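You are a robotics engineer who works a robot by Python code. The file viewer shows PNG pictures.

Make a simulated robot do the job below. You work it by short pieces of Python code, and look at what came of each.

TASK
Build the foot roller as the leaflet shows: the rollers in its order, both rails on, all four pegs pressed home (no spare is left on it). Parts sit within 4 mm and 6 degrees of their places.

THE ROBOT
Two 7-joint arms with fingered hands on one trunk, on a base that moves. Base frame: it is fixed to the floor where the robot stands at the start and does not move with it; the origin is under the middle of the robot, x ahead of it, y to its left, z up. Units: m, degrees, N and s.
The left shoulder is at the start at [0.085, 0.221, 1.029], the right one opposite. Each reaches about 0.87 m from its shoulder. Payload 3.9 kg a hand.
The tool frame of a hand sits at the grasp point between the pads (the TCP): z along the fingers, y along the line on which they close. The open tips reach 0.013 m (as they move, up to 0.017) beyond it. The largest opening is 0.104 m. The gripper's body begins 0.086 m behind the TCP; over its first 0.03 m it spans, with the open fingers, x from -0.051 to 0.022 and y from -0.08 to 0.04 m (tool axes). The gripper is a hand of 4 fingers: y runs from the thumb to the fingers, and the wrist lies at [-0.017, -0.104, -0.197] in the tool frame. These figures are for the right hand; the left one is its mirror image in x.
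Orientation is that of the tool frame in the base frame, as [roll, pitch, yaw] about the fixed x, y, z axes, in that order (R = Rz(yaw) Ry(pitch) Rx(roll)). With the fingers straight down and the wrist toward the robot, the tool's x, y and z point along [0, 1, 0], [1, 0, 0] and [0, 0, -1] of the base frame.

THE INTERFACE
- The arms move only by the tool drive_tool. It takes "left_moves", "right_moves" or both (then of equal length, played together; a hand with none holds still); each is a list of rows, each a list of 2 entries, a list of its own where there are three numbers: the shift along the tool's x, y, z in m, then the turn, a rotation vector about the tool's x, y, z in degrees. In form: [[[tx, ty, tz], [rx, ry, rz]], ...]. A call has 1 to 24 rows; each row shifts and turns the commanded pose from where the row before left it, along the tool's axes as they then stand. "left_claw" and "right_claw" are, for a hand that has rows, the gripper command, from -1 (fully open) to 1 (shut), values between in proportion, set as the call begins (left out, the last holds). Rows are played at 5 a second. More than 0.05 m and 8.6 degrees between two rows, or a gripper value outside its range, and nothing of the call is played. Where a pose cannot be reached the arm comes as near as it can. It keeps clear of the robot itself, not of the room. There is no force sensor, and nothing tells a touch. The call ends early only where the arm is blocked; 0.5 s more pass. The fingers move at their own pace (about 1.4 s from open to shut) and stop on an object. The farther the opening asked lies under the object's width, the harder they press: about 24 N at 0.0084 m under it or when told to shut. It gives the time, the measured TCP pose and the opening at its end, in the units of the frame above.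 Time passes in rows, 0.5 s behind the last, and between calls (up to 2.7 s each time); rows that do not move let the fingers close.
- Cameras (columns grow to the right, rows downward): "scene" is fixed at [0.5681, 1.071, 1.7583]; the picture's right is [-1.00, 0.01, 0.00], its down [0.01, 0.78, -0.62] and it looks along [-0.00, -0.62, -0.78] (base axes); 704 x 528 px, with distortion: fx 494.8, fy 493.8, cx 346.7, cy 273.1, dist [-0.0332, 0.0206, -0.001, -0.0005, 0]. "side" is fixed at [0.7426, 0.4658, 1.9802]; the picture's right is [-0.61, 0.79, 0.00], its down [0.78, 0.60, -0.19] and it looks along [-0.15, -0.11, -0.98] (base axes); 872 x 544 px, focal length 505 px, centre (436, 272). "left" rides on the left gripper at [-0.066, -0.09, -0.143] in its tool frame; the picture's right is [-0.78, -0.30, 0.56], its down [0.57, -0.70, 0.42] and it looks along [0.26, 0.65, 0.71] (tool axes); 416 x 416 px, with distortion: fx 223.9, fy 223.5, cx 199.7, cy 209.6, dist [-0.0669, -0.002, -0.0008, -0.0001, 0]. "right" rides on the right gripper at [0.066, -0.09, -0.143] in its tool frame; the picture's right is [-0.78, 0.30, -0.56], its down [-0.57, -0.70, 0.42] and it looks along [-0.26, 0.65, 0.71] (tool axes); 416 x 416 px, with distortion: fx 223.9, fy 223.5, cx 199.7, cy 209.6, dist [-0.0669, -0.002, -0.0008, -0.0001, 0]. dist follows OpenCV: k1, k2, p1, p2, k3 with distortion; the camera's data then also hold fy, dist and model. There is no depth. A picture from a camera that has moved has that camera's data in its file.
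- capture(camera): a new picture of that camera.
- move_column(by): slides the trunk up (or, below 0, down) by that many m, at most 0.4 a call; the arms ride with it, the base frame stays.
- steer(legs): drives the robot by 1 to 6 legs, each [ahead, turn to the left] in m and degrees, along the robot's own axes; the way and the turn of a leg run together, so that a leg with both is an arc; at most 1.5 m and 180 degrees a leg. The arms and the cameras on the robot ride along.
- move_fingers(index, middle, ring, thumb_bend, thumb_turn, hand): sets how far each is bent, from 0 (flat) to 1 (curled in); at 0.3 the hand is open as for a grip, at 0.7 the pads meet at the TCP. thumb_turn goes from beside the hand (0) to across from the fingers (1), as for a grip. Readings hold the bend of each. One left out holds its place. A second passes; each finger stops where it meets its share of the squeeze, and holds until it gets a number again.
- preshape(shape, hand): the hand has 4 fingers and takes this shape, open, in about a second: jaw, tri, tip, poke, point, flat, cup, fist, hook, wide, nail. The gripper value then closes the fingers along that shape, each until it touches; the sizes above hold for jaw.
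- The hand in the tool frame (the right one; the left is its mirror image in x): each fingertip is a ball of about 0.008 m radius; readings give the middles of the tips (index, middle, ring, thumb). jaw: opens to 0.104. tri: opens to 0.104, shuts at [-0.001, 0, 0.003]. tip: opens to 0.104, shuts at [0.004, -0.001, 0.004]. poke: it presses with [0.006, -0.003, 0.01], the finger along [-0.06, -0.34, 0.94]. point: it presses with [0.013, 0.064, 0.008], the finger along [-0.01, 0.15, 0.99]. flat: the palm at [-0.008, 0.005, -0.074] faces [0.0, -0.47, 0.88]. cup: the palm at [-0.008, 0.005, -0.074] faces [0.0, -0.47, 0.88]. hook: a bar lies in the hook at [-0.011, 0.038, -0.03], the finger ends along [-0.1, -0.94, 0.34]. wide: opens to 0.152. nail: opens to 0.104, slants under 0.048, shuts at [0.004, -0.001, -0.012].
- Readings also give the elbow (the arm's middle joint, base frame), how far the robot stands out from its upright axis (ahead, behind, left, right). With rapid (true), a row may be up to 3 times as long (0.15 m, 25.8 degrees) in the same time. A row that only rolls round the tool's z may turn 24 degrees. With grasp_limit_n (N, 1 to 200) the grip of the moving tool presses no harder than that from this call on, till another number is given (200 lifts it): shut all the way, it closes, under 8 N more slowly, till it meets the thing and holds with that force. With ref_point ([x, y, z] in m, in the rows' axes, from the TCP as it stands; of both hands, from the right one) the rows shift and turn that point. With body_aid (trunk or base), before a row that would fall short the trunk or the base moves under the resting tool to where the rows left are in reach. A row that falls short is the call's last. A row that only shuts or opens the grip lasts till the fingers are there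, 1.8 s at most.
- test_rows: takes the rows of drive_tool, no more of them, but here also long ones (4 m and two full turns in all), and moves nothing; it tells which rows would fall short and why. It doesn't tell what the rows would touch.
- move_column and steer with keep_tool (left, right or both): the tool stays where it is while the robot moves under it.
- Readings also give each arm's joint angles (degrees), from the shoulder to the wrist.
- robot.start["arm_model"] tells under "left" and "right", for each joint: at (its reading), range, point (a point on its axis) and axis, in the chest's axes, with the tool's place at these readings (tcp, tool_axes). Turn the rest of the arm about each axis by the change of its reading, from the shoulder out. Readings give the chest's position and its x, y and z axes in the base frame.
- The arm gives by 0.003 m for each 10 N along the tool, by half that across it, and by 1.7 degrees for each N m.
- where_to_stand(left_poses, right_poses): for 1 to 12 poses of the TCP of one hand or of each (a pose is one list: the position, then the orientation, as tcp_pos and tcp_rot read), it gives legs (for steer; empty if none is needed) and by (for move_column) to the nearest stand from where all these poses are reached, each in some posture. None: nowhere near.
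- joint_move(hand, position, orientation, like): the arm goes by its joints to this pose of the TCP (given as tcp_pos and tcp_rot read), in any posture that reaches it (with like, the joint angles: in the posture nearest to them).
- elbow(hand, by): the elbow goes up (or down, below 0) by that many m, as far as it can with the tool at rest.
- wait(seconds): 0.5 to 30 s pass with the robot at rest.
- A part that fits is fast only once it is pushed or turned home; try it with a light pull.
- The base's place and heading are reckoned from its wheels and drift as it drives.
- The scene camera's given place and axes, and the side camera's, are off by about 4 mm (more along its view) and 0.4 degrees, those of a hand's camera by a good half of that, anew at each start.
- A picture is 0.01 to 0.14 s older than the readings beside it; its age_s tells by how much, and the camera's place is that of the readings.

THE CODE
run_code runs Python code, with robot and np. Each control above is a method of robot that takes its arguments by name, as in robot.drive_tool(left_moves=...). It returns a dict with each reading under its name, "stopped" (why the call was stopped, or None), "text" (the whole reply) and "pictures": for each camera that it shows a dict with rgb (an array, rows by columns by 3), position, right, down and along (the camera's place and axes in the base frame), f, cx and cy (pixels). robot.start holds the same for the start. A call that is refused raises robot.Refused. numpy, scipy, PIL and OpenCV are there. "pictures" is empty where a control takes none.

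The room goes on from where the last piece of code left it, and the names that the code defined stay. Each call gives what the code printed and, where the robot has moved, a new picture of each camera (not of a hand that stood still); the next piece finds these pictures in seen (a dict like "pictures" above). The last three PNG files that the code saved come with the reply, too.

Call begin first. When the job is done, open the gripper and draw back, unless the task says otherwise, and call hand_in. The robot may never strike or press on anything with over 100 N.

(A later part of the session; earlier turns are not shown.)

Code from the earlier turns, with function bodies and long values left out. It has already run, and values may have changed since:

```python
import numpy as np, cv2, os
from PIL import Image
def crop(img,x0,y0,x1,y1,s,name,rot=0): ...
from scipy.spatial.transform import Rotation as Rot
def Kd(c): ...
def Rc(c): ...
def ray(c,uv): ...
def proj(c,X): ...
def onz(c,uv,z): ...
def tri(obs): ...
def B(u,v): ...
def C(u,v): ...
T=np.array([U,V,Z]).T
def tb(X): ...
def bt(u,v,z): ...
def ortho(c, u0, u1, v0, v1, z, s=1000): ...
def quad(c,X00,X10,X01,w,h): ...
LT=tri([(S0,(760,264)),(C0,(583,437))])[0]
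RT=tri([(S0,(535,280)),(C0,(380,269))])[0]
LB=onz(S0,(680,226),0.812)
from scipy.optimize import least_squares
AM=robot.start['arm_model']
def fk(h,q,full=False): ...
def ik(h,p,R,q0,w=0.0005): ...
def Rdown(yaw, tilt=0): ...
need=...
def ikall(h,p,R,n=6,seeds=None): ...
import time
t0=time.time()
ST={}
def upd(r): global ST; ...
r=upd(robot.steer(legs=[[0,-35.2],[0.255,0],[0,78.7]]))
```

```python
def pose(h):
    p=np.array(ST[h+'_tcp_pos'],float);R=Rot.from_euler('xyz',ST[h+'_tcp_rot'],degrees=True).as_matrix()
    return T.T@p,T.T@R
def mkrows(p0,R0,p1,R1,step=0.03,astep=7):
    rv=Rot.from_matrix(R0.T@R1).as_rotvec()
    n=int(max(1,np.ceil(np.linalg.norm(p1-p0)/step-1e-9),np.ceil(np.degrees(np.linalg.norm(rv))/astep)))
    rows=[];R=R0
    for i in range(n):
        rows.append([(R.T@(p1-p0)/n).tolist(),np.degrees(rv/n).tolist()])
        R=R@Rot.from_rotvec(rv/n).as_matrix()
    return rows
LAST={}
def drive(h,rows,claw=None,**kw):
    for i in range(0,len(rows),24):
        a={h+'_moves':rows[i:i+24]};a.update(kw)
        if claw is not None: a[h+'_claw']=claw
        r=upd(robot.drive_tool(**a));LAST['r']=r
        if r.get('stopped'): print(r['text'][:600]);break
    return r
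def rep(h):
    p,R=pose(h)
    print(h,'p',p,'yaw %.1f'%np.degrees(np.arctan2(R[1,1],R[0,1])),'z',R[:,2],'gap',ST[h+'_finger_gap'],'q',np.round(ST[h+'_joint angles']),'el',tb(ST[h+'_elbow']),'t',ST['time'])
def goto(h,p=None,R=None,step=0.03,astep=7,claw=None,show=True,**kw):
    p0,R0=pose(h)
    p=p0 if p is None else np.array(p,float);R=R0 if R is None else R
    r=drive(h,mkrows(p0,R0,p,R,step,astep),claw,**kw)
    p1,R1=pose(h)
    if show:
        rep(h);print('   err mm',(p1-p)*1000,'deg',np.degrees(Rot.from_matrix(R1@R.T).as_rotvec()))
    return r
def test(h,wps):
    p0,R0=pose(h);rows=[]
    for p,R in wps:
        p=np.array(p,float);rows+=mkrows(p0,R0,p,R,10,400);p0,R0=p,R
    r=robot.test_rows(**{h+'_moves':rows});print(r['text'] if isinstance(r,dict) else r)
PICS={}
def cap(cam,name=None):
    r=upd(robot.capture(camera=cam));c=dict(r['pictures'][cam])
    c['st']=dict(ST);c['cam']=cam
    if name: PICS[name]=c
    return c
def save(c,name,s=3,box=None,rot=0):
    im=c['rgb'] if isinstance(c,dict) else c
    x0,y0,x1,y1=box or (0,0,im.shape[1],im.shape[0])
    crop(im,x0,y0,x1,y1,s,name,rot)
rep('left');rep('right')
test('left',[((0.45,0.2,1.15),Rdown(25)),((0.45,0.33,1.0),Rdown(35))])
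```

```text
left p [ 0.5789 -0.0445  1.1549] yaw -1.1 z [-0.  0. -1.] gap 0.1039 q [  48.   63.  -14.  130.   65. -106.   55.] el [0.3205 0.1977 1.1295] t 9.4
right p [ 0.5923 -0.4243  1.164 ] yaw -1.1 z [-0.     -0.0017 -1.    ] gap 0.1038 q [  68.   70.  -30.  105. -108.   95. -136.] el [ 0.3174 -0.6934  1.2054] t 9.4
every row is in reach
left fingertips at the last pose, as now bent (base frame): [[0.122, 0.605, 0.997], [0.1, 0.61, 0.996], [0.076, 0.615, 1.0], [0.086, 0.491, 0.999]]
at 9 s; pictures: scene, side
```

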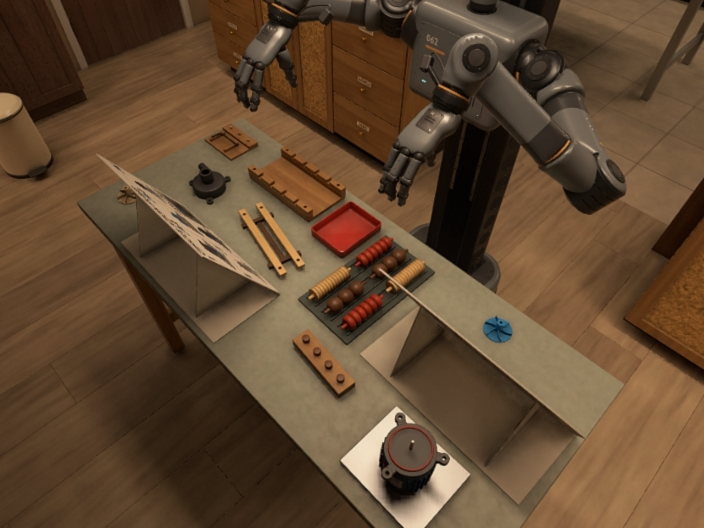

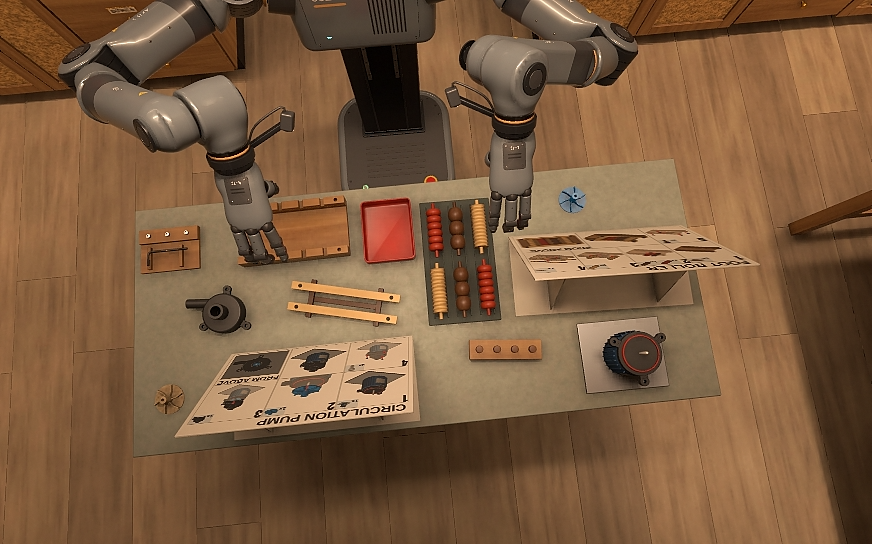

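```python
goto('left',(0.50,0.2,1.15),Rdown(15))
goto('left',(0.50,0.38,0.97),Rdown(22))
c=cap('left','leaf1');save(c,'a.png',2.5)
Image.fromarray(quad(c,LT,RT,LB,1300,900)).save('b.png')
```

```text
left p [0.4989 0.2019 1.1534] yaw 14.8 z [ 0.0001 -0.0072 -1.    ] gap 0.1039 q [  -5.   73.   41.  128.   72. -101.   37.] el [0.143  0.2585 1.1102] t 11.7
   err mm [-1.0891  1.9267  3.4   ] deg [-0.4123 -0.0062 -0.2003]
left p [0.5015 0.3798 0.9677] yaw 22.2 z [-0.0004  0.0055 -1.    ] gap 0.1039 q [-16.  59.  35. 106.  55. -76.  15.] el [0.0931 0.2335 1.0393] t 14.0
   err mm [ 1.4675 -0.1788 -2.3   ] deg [0.3156 0.0202 0.1997]
at 14 s; pictures: scene, left, side, a.png, b.png
```

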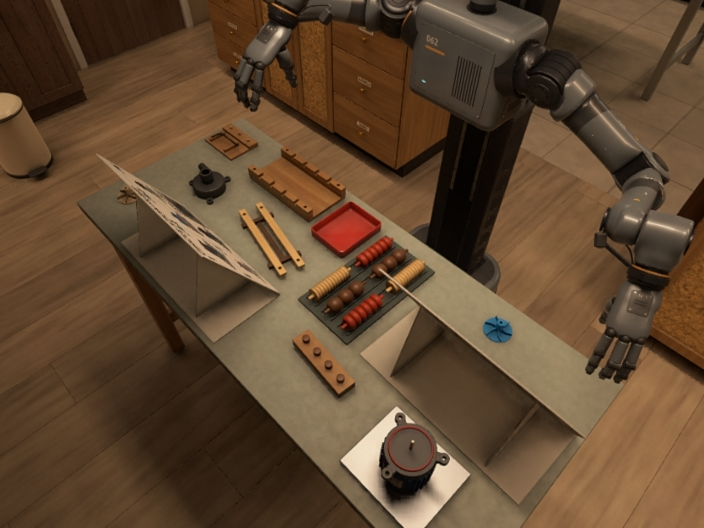

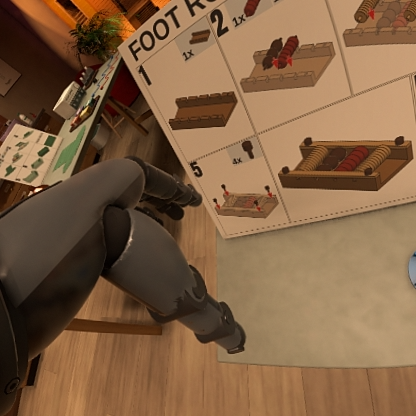

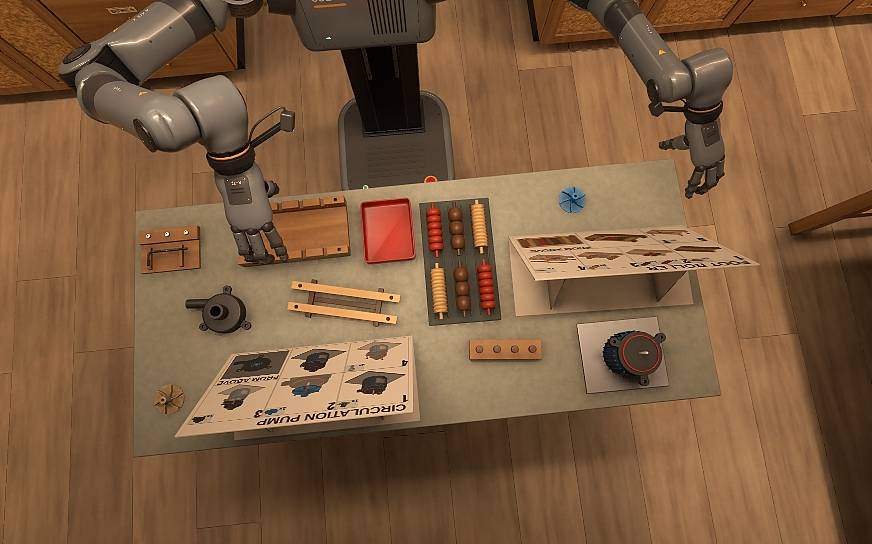

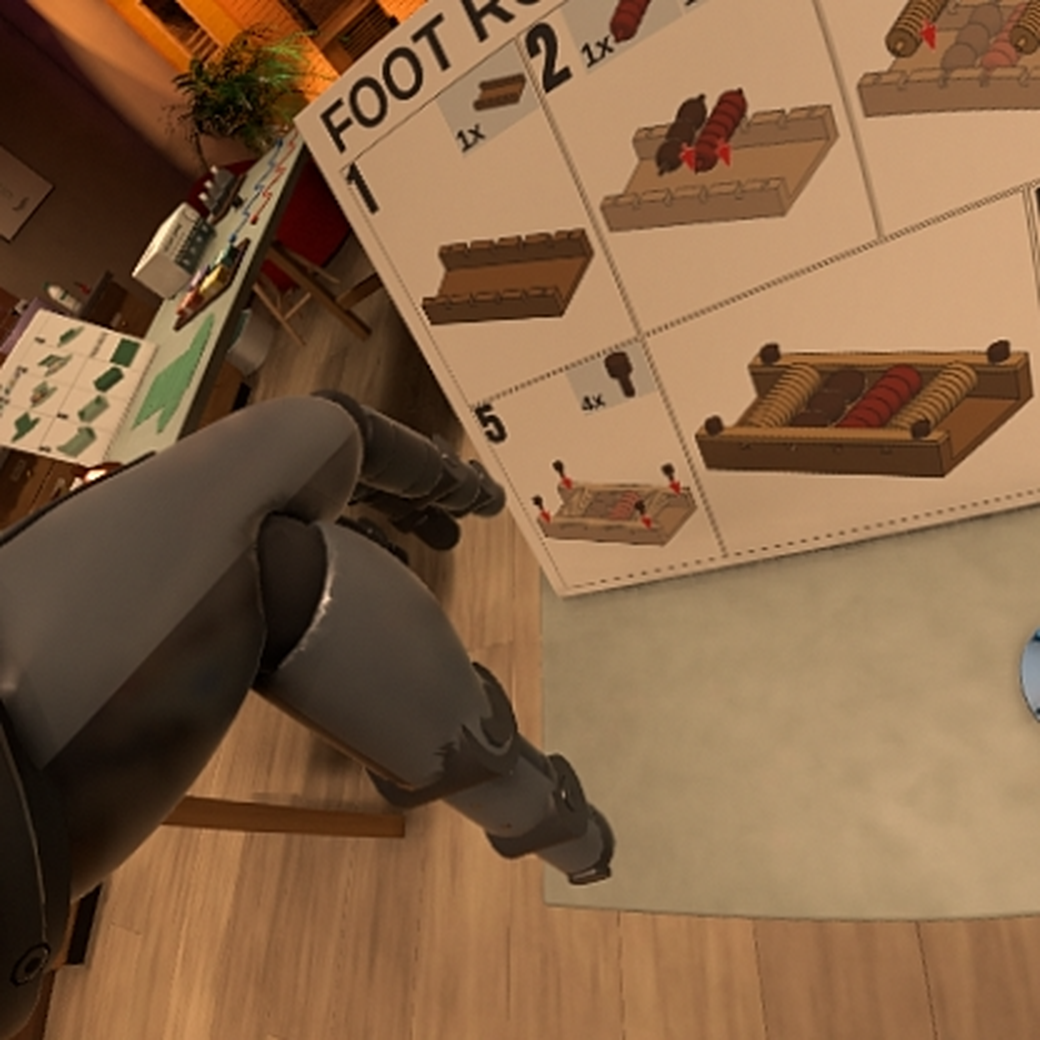

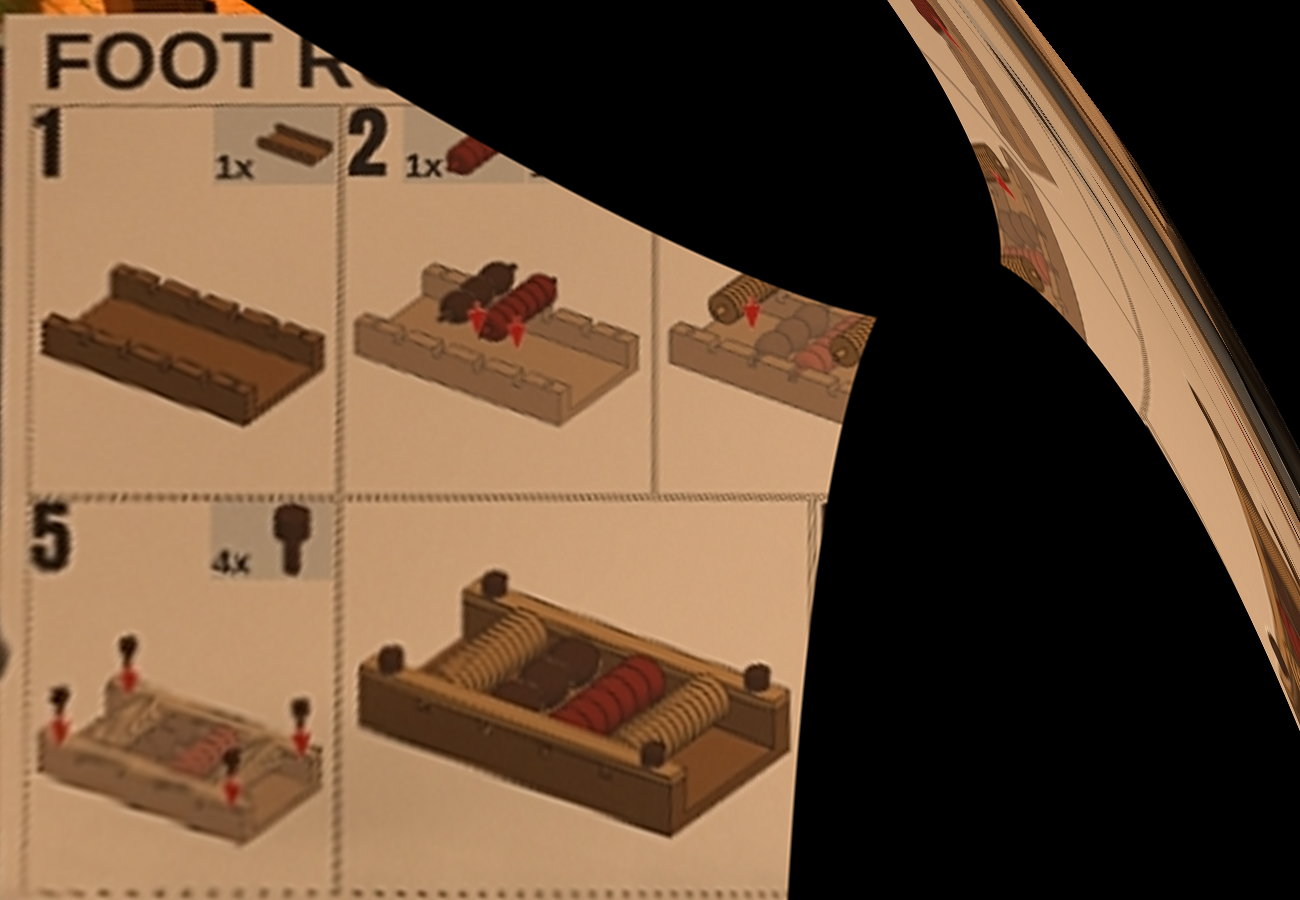

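```python
rep('left')
goto('left',(0.49,0.2,1.0),Rdown(8,8))
r=upd(robot.wait(seconds=1));rep('left')
c=cap('left','leaf2');save(c,'a.png',2.5)
Image.fromarray(quad(c,LT,RT,LB,1300,900)).save('b.png')
```

```text
left p [0.5015 0.3798 0.9677] yaw 22.2 z [-0.0004  0.0055 -1.    ] gap 0.1039 q [-16.  59.  35. 106.  55. -76.  15.] el [0.0931 0.2335 1.0393] t 14.0
left p [0.4877 0.2004 1.001 ] yaw 8.0 z [ 0.139  0.023 -0.99 ] gap 0.1039 q [-24.  49.  34. 139.  49. -78.  23.] el [0.0492 0.2015 1.0058] t 16.0
   err mm [-2.2968  0.4307  1.    ] deg [ 0.212  -0.0712 -0.0002]
left p [0.4878 0.2004 1.0011] yaw 8.0 z [ 0.139  0.023 -0.99 ] gap 0.1039 q [-24.  49.  34. 139.  49. -78.  23.] el [0.0492 0.2015 1.0058] t 17.0
at 17 s; pictures: scene, left, side, a.png, b.png
```

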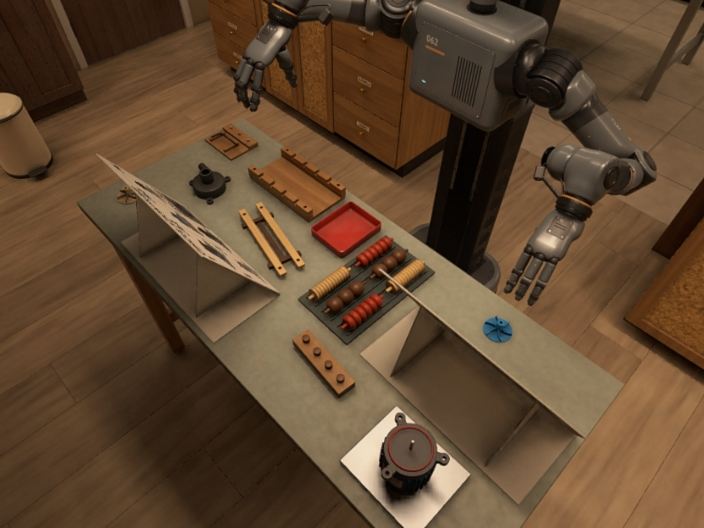

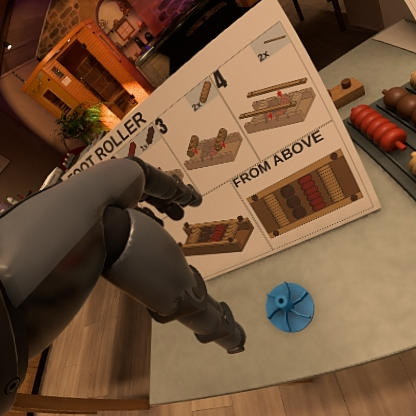

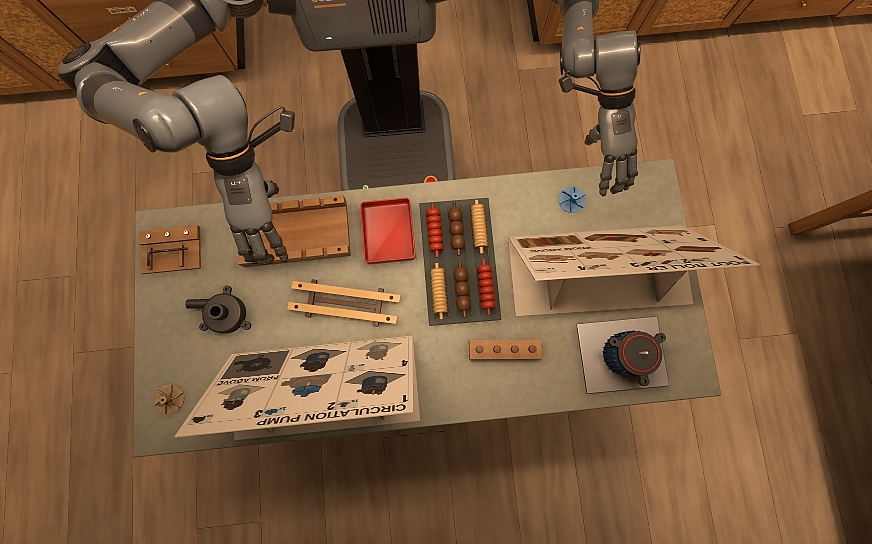

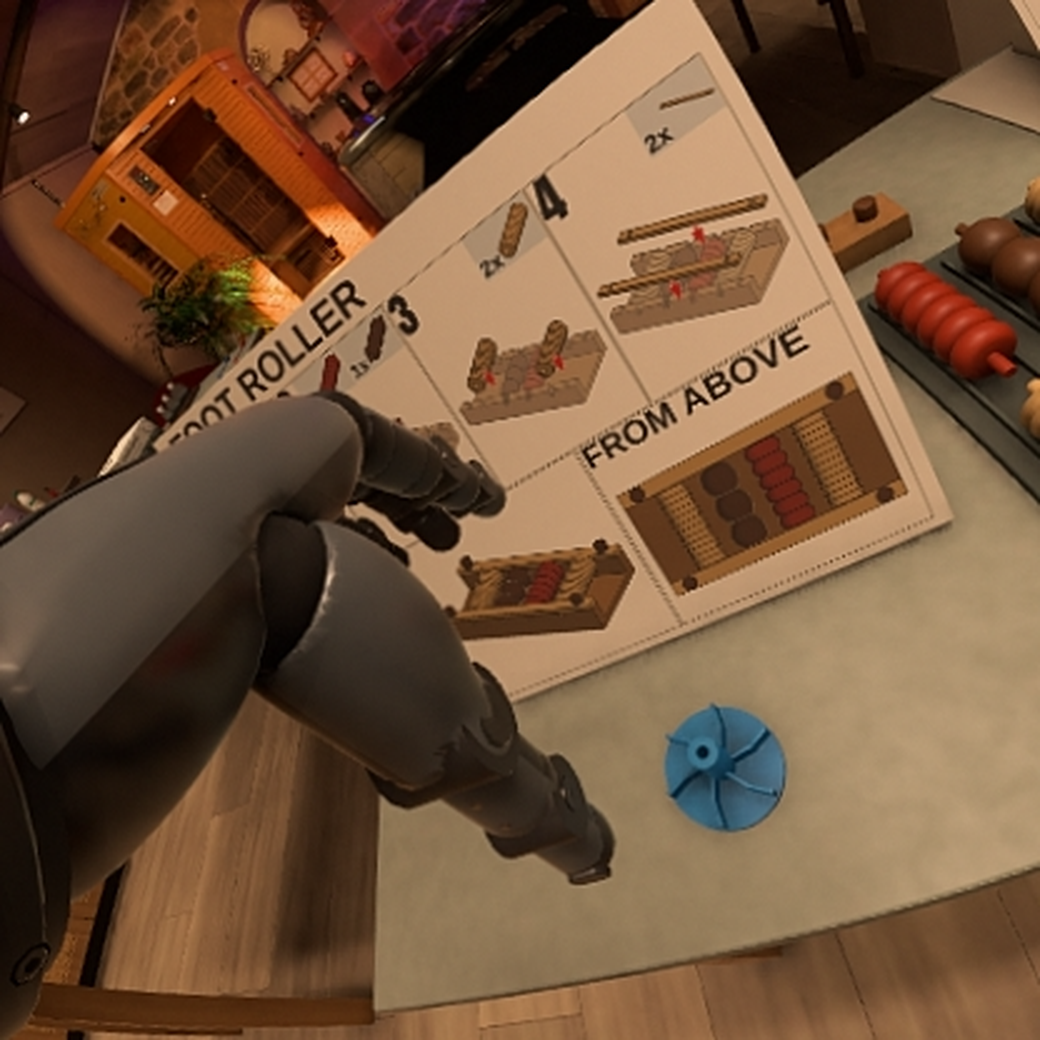

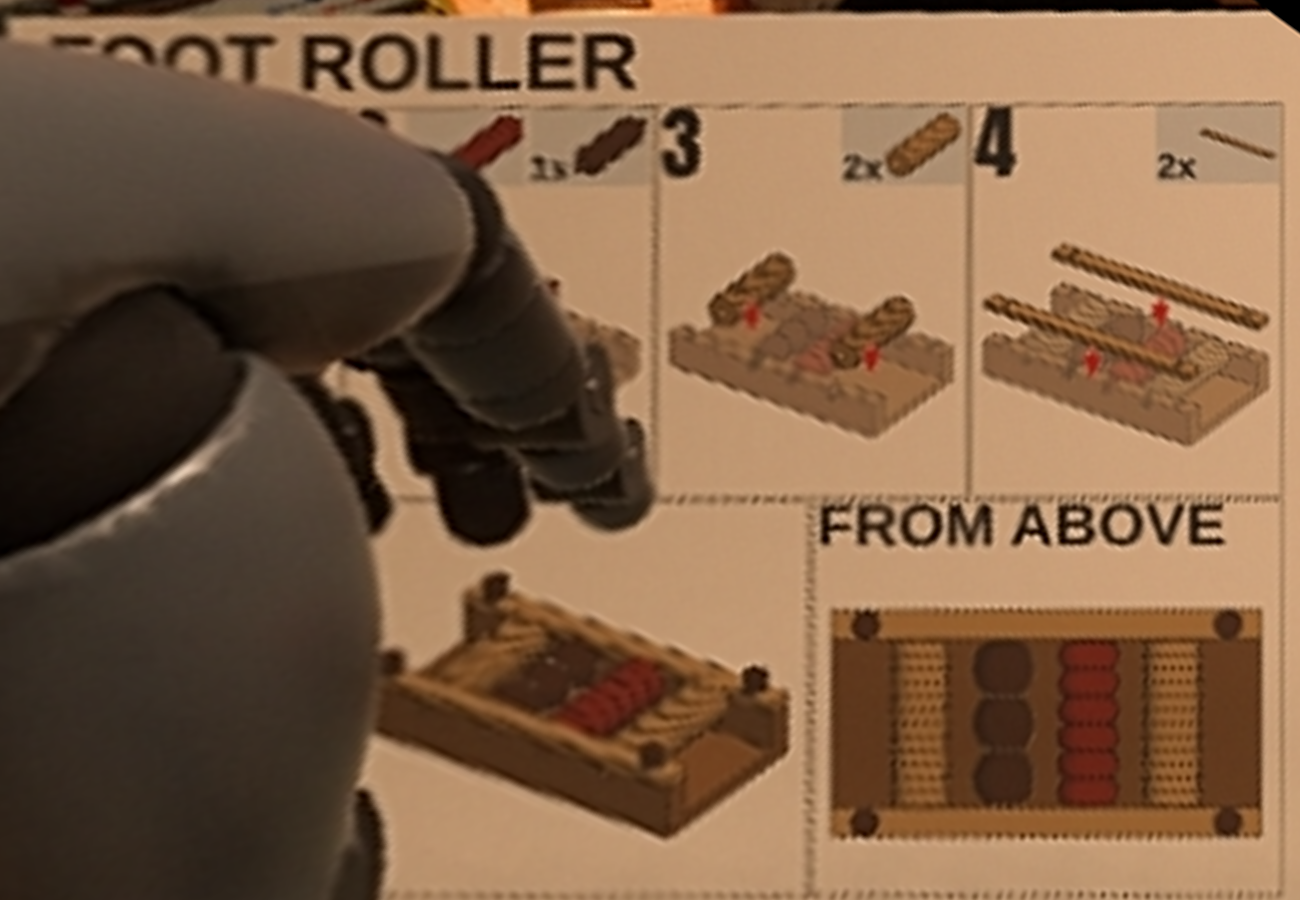

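```python
def toabs(p,R): return (T@np.array(p,float)).tolist(),Rot.from_matrix(T@R).as_euler('xyz',degrees=True).tolist()
def jm(h,p,R,like=None):
    a,b=toabs(p,R);kw={} if like is None else {'like':[float(x) for x in like]}
    r=upd(robot.joint_move(hand=h,position=a,orientation=b,**kw));rep(h);return r
goto('left',(0.50,0.1,1.12),Rdown(-10))
r=jm('right',(0.57,-0.45,1.13),Rdown(30),[55,60,-50,100,65,-85,30])
print(r['text'])
```

```text
left p [0.5006 0.1022 1.1183] yaw -10.0 z [-0.0023 -0.0031 -1.    ] gap 0.1039 q [ -2.  71.  35. 137.  81. -94.  27.] el [0.1519 0.2542 1.0949] t 18.8
   err mm [ 0.6037  2.164  -1.7   ] deg [-0.1796  0.1332 -0.0002]
right p [ 0.5699 -0.4499  1.1287] yaw 30.0 z [ 0.0013  0.0048 -1.    ] gap 0.1037 q [ 50.  86. -25. 129.  90. -72.  27.] el [ 0.237  -0.7365  1.2118] t 23.4
time: 23.4
left_tcp_pos: [0.2932, 0.4188, 1.1182]
left_tcp_rot: [-180.0, 0.2, 123.5]
left_finger_gap: 0.1039
left_shape: jaw
left_bend: [0.3, 0.3, 0.3, 0.3, 0.98]
left_fingertips: [[-0.0116, 0.0593, 0.0027], [0.0103, 0.0595, 0.0039], [0.0349, 0.0599, 0.0001], [0.0002, -0.0599, 0.0007]]
left_joint angles: [-2.8, 70.4, 34.4, 136.9, 80.0, -93.2, 27.0]
left_elbow: [-0.066, 0.2868, 1.0927]
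right_tcp_pos: [0.7231, 0.0659, 1.1287]
right_tcp_rot: [179.8, -0.2, 163.5]
right_finger_gap: 0.1037
right_shape: jaw
right_bend: [0.3, 0.3, 0.3, 0.3, 0.98]
right_fingertips: [[0.0115, 0.0594, 0.0029], [-0.0112, 0.0597, 0.0036], [-0.0348, 0.0595, 0.0001], [0.0001, -0.0598, 0.0014]]
right_joint angles: [49.8, 85.9, -24.8, 128.7, 90.2, -71.6, 26.9]
right_elbow: [0.6789, -0.3711, 1.2118]
trunk travel left (down, up): [-0.626, 0.314]
robot x, y, heading: [0.2076, -0.1404, 42.4]
stands out: [0.603, 0.242, 0.577, 0.559]
chest position: [0.2072, -0.1401, 1.1802]
chest axes: [[0.7391, 0.6736, -0.0002], [-0.6736, 0.7391, 0.0], [0.0002, 0.0001, 1.0]]
at 23 s; pictures: scene, right, left, side
```

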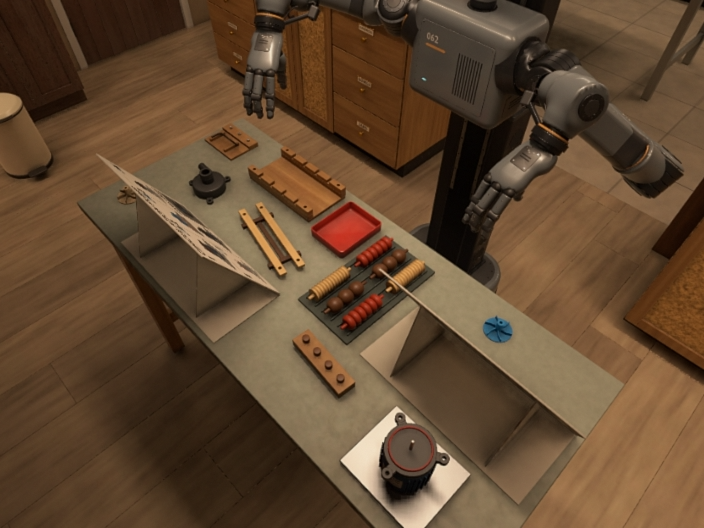

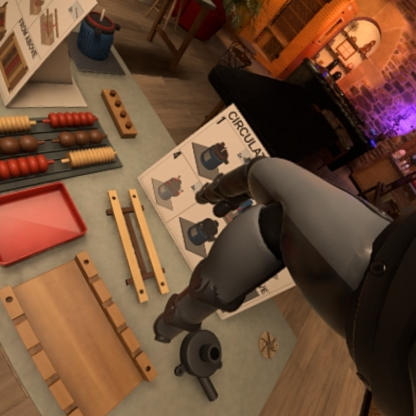

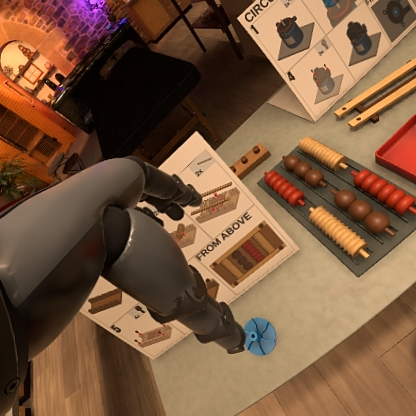

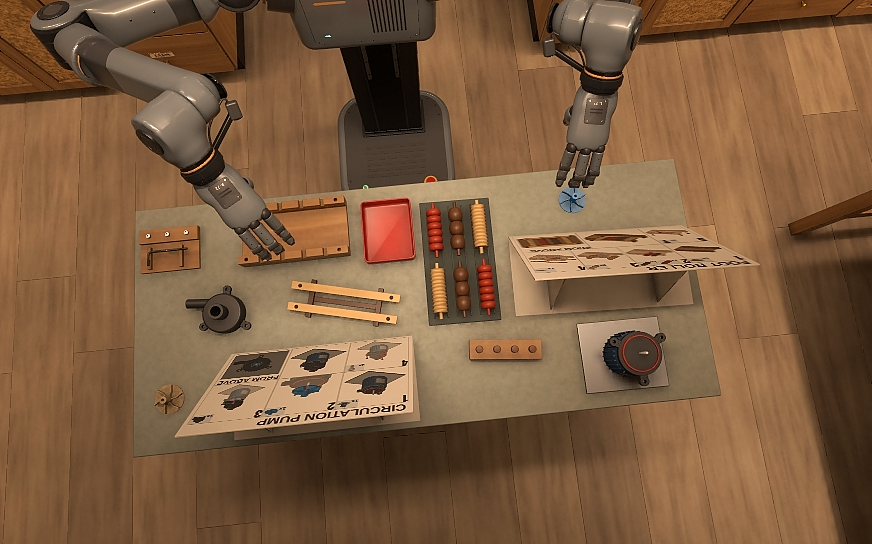

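```python
CMD={'right':(np.array([0.57,-0.45,1.13]),Rdown(30)),'left':pose('left')}
_jm=jm
def jm(h,p,R,like=None):
    r=_jm(h,p,R,like);CMD[h]=(np.array(p,float),R);return r
def go(h,p=None,R=None,step=0.03,astep=7,claw=None,show=True,d=None,hold=0,**kw):
    p0,R0=CMD[h]
    if d is not None: p=p0+np.array(d,float)
    p=p0 if p is None else np.array(p,float);R=R0 if R is None else R
    r=drive(h,mkrows(p0,R0,p,R,step,astep)+[[[0,0,0],[0,0,0]]]*hold,claw,**kw)
    p1,R1=pose(h)
    CMD[h]=(p,R) if not r.get('stopped') else (p1,R1)
    if show:
        rep(h);print('   err mm',np.round((p1-p)*1000,1),'deg',np.round(np.degrees(Rot.from_matrix(R1@R.T).as_rotvec()),2))
    if r.get('stopped'): raise RuntimeError('stopped: '+str(r['stopped']))
    return r
views=[((0.58,-0.52,0.98),Rdown(0)),((0.62,-0.45,0.95),Rdown(20)),((0.56,-0.55,0.95),Rdown(45)),((0.58,-0.50,0.95),Rdown(90)),((0.68,-0.40,0.95),Rdown(75))]
for i,(p,R) in enumerate(views):
    go('right',p,R,hold=2);cap('right','r%d'%i)
def mosaic(names,name,s=1.5,cols=3):
    ims=[cv2.resize((PICS[n] if isinstance(n,str) else n)['rgb'],None,fx=s,fy=s,interpolation=cv2.INTER_CUBIC) for n in names]
    while len(ims)%cols: ims.append(np.zeros_like(ims[0]))
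    Image.fromarray(np.vstack([np.hstack(ims[i:i+cols]) for i in range(0,len(ims),cols)])).save(name)
mosaic(['r%d'%i for i in range(5)],'a.png',1.3)
```

```text
right p [ 0.578  -0.5206  0.9801] yaw 0.2 z [-0.      0.0035 -1.    ] gap 0.1037 q [ 30.  91. -35. 134.  56. -62.  61.] el [ 0.1924 -0.7522  1.1859] t 25.1
   err mm [-2.  -0.6  0.1] deg [0.2 0.  0.2]
right p [ 0.6204 -0.4513  0.951 ] yaw 20.1 z [-0.001  -0.0022 -1.    ] gap 0.1037 q [ 40.  74. -44. 124.  57. -60.  40.] el [ 0.2561 -0.7272  1.1274] t 26.4
   err mm [ 0.4 -1.3  1. ] deg [-0.13  0.06  0.1 ]
right p [ 0.5598 -0.5501  0.9511] yaw 44.9 z [ 0.0012  0.0012 -1.    ] gap 0.1037 q [ 26.  99. -32. 123. 103. -43. -15.] el [ 0.1714 -0.7535  1.2198] t 27.8
   err mm [-0.2 -0.1  1.1] deg [ 0.07 -0.07 -0.1 ]
right p [ 0.579  -0.5002  0.9496] yaw 90.0 z [ 0.0035 -0.0017 -1.    ] gap 0.1037 q [ 42.  73. -34. 103. 113. -77. -58.] el [ 0.2643 -0.7249  1.1335] t 29.8
   err mm [-1.  -0.2 -0.4] deg [-0.1 -0.2 -0. ]
right p [ 0.6799 -0.4001  0.9483] yaw 74.8 z [ 0.0029 -0.0026 -1.    ] gap 0.1037 q [ 57.  54. -45.  89.  97. -70. -38.] el [ 0.3507 -0.6543  1.1155] t 31.5
   err mm [-0.1 -0.1 -1.7] deg [-0.15 -0.17 -0.2 ]
at 31 s; pictures: scene, right, side, a.png
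```

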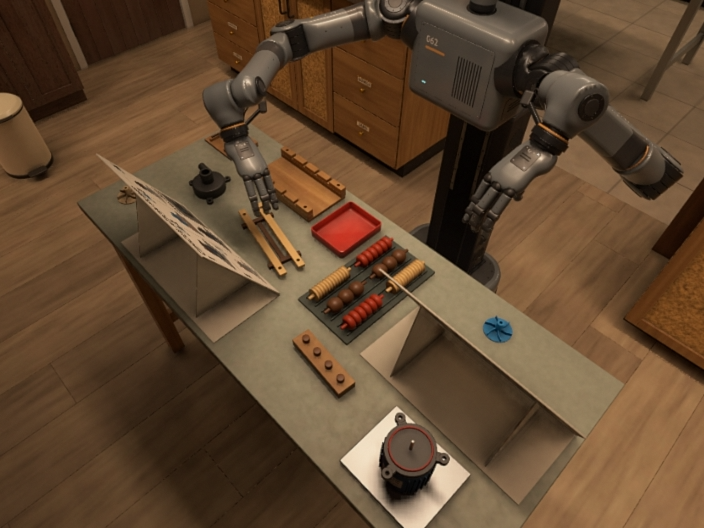

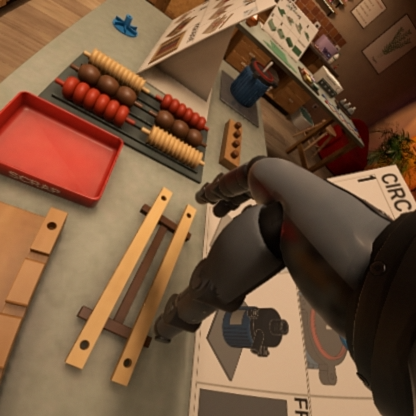

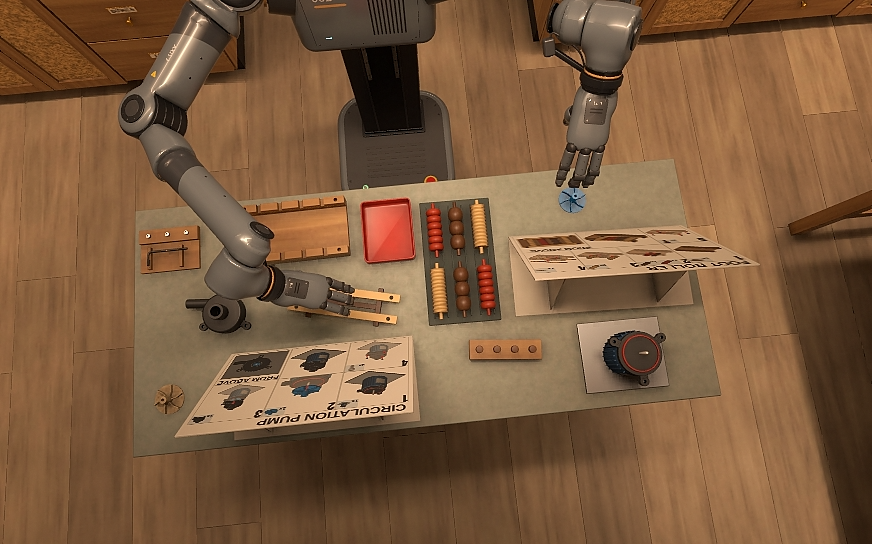

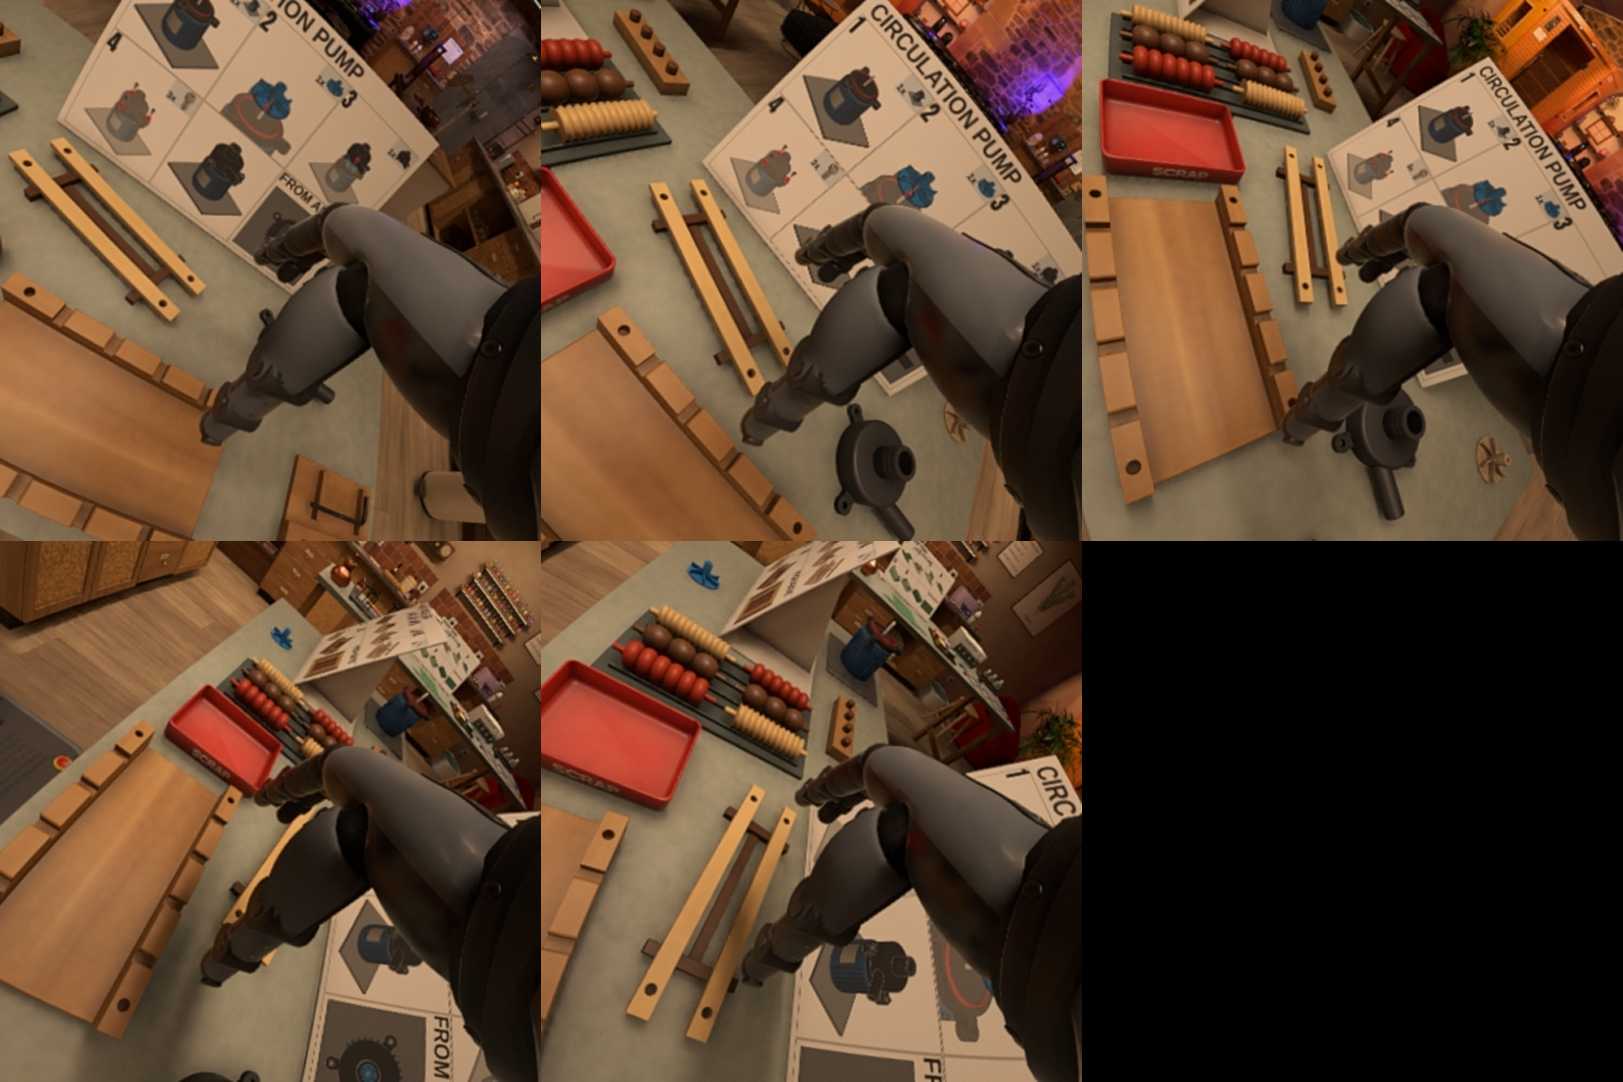

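```python
for i,(p,R) in enumerate(views): PICS['r%d'%i]['cmd']=(np.array(p,float),R)
_cap=cap
def cap(cam,name=None):
    c=_cap(cam,name)
    if cam in CMD: c['cmd']=CMD[cam]
    return c
views2=[((0.72,-0.22,0.95),Rdown(60)),((0.62,-0.12,0.95),Rdown(70)),((0.60,-0.15,0.93),Rdown(90)),((0.58,-0.35,0.95),Rdown(90)),((0.53,-0.55,0.92),Rdown(80)),((0.52,-0.60,0.93),Rdown(25))]
for i,(p,R) in enumerate(views2):
    go('right',p,R,hold=2);cap('right','r%d'%(i+5))
mosaic(['r%d'%i for i in range(5,11)],'a.png',1.3)
```

```text
right p [ 0.7215 -0.2202  0.9488] yaw 60.1 z [-0. -0. -1.] gap 0.1037 q [ 69.  31. -56.  78.  77. -61.  -7.] el [ 0.4108 -0.5425  1.1177] t 33.6
   err mm [ 1.5 -0.2 -1.2] deg [-0.   0.   0.1]
right p [ 0.6207 -0.1208  0.9501] yaw 70.1 z [-0.0016  0.0006 -1.    ] gap 0.1037 q [ 69.  27. -60.  92.  71. -61.   3.] el [ 0.4106 -0.5184  1.1022] t 35.3
   err mm [ 0.7 -0.8  0.1] deg [0.03 0.09 0.1 ]
right p [ 0.6001 -0.1499  0.9298] yaw 90.0 z [ 0.0052  0.0052 -1.    ] gap 0.1037 q [ 66.  30. -58.  92.  86. -64. -24.] el [ 0.4049 -0.5392  1.0999] t 36.4
   err mm [ 0.1  0.1 -0.2] deg [ 0.3 -0.3  0. ]
right p [ 0.5802 -0.3535  0.9493] yaw 90.1 z [ 0.0035  0.     -1.    ] gap 0.1037 q [ 52.  60. -44. 110. 101. -70. -38.] el [ 0.3215 -0.677   1.1148] t 38.5
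   err mm [ 0.2 -3.5 -0.7] deg [ 0.  -0.2  0.1]
right p [ 0.5326 -0.5524  0.9196] yaw 80.1 z [ 0.002   0.0014 -1.    ] gap 0.1037 q [ 27.  88. -31. 112. 120. -64. -60.] el [ 0.192  -0.7529  1.1741] t 40.7
   err mm [ 2.6 -2.4 -0.4] deg [ 0.08 -0.12  0.1 ]
right p [ 0.5197 -0.6011  0.93  ] yaw 24.9 z [-0.0047 -0.0022 -1.    ] gap 0.1037 q [ 11. 119. -32. 132.  92. -20.  12.] el [ 0.1371 -0.7308  1.302 ] t 42.9
   err mm [-0.3 -1.1  0. ] deg [-0.13  0.27 -0.1 ]
at 43 s; pictures: scene, right, side, a.png
```

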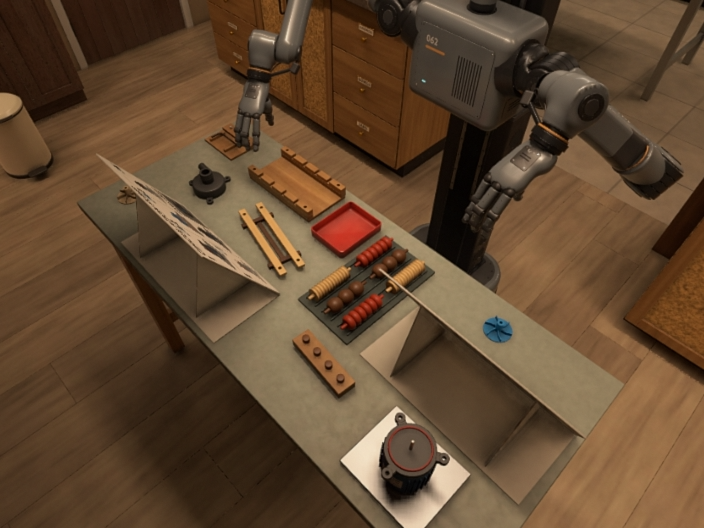

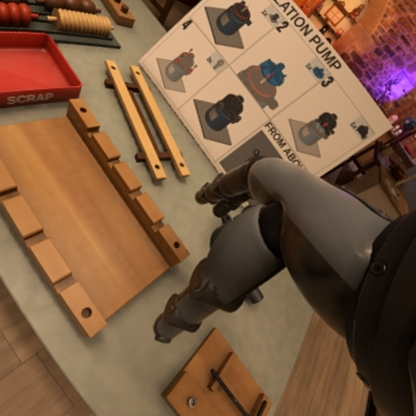

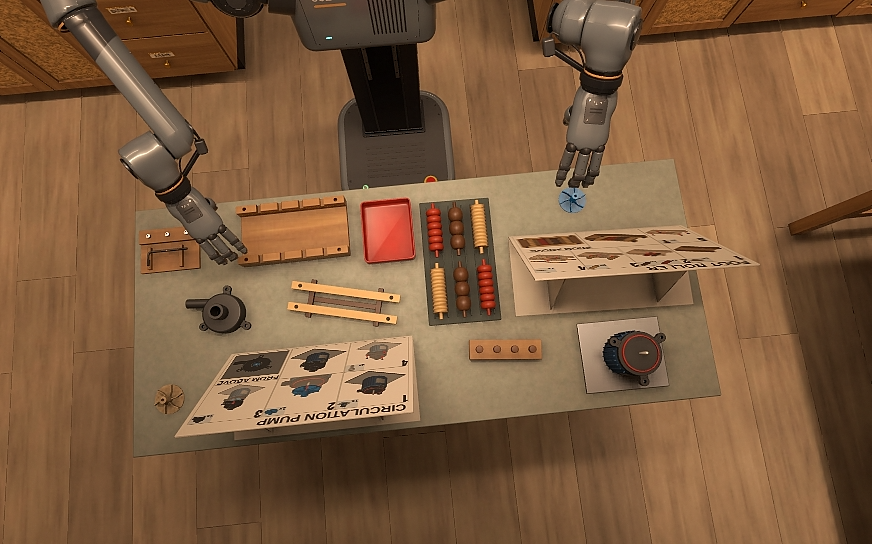

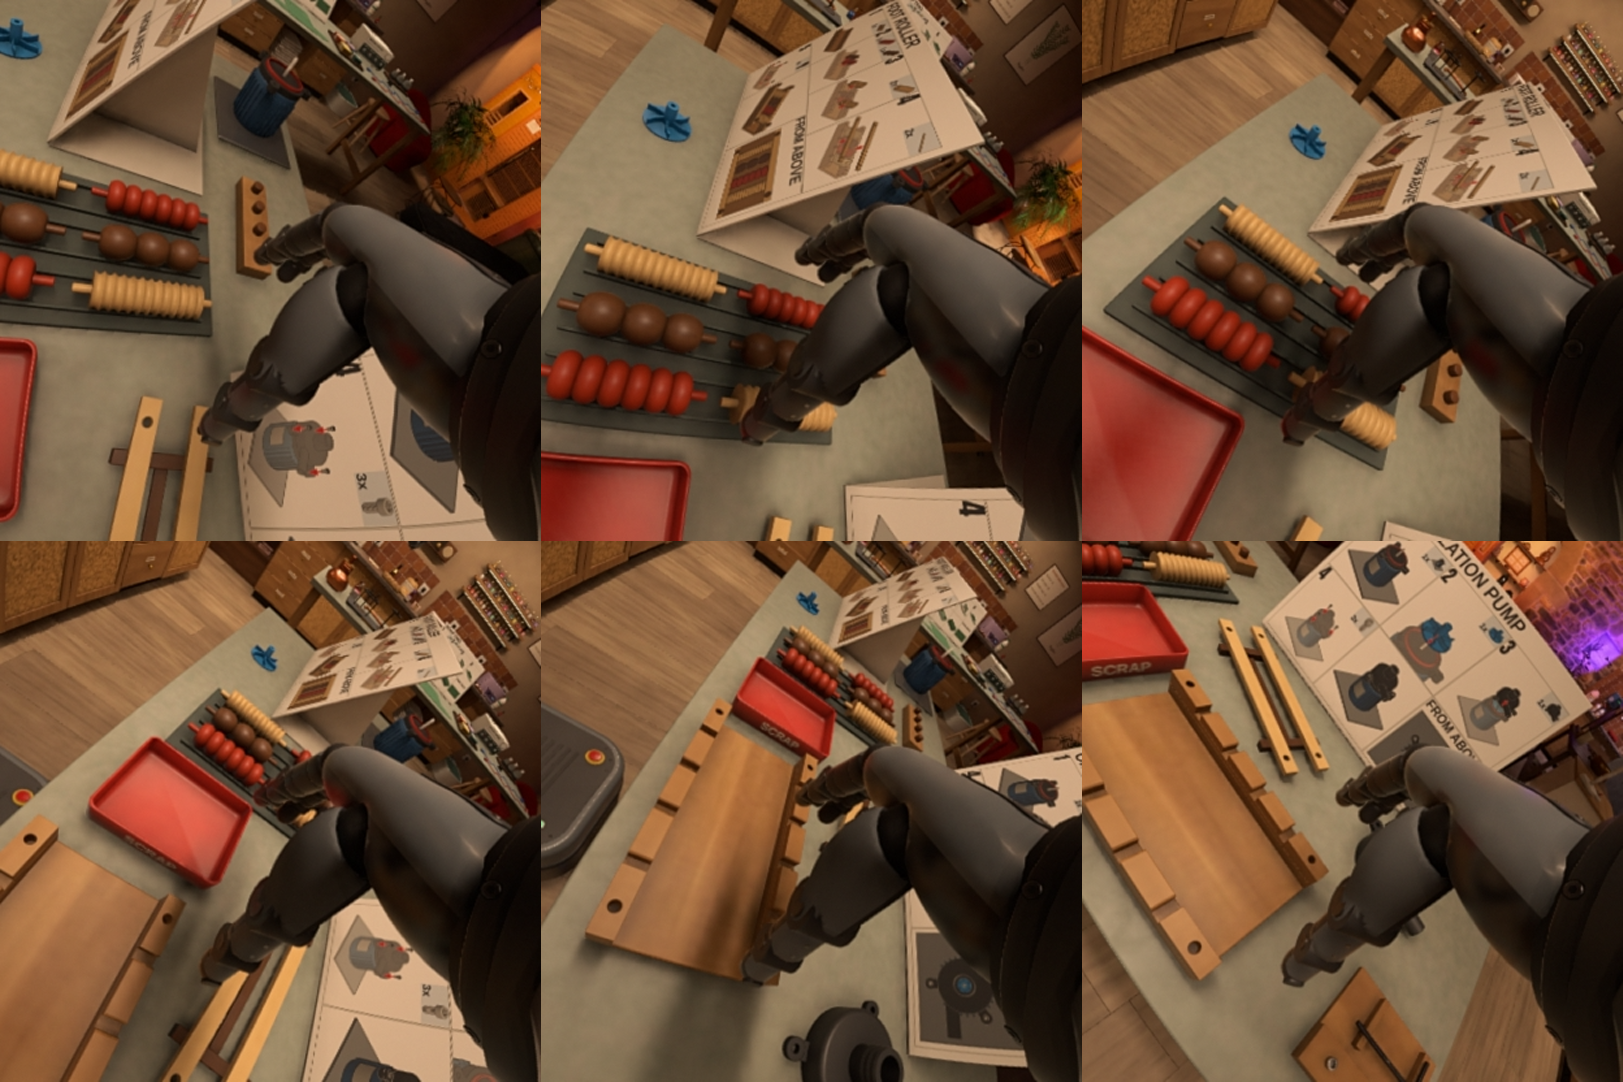

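```python
go('right',(0.56,-0.70,1.02),Rdown(30))
CMD['left']=pose('left')
viewsL=[((0.56,-0.02,1.0),Rdown(-20)),((0.60,-0.08,0.94),Rdown(-10)),((0.62,-0.22,0.95),Rdown(-25)),((0.60,-0.33,0.94),Rdown(-30)),((0.54,-0.38,0.93),Rdown(-60)),((0.56,-0.42,0.95),Rdown(-35))]
test('left',viewsL)
for i,(p,R) in enumerate(viewsL):
    go('left',p,R,hold=2);cap('left','l%d'%i)
mosaic(['l%d'%i for i in range(6)],'a.png',1.3)
```

```text
right p [ 0.5602 -0.7     1.0209] yaw 29.9 z [-0.0039 -0.0002 -1.    ] gap 0.1037 q [ 26. 115. -32. 108. 129. -45. -29.] el [ 0.135  -0.7378  1.29  ] t 44.4
   err mm [0.2 0.  0.9] deg [-0.01  0.22 -0.1 ]
every row is in reach
left fingertips at the last pose, as now bent (base frame): [[0.757, 0.078, 0.948], [0.754, 0.101, 0.947], [0.751, 0.125, 0.951], [0.637, 0.072, 0.95]]
left p [ 0.5621 -0.0209  0.9986] yaw -19.7 z [ 0.0022  0.0011 -1.    ] gap 0.1039 q [ 14.  74. -11. 137.  61. -73.  36.] el [0.2075 0.2459 1.0986] t 47.1
   err mm [ 2.1 -0.9 -1.4] deg [ 0.06 -0.13  0.3 ]
left p [ 0.6002 -0.0802  0.9397] yaw -10.0 z [-0.0032 -0.0083 -1.    ] gap 0.1039 q [ 28.  60. -34. 129.  39. -77.  51.] el [0.2678 0.2033 1.0532] t 48.7
   err mm [ 0.2 -0.2 -0.3] deg [-0.48  0.19 -0.  ]
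left p [ 0.6205 -0.2211  0.9502] yaw -25.0 z [-0.0008  0.0023 -1.    ] gap 0.1039 q [ 45.  42. -47. 118.  39. -80.  45.] el [0.3559 0.1236 1.0393] t 50.4
   err mm [ 0.5 -1.1  0.2] deg [0.13 0.05 0.  ]
left p [ 0.6011 -0.3309  0.941 ] yaw -30.1 z [-0.0015  0.0009 -1.    ] gap 0.1039 q [ 53.  28. -56. 109.  34. -81.  50.] el [0.387  0.0442 1.037 ] t 52.0
   err mm [ 1.1 -0.9  1. ] deg [ 0.05  0.09 -0.1 ]
left p [ 0.5393 -0.3804  0.9311] yaw -60.1 z [ 0.0033 -0.0022 -1.    ] gap 0.1039 q [ 54.  27. -58. 112.  48. -71.  26.] el [0.3873 0.0397 1.0393] t 53.8
   err mm [-0.7 -0.4  1.1] deg [-0.12 -0.19 -0.1 ]
left p [ 0.5626 -0.4191  0.9507] yaw -35.1 z [ 0.0029 -0.002  -1.    ] gap 0.1039 q [ 60.  16. -61. 104.  33. -82.  53.] el [ 0.4003 -0.0173  1.0423] t 55.6
   err mm [2.6 0.9 0.7] deg [-0.11 -0.16 -0.1 ]
at 56 s; pictures: scene, right, left, side, a.png
```

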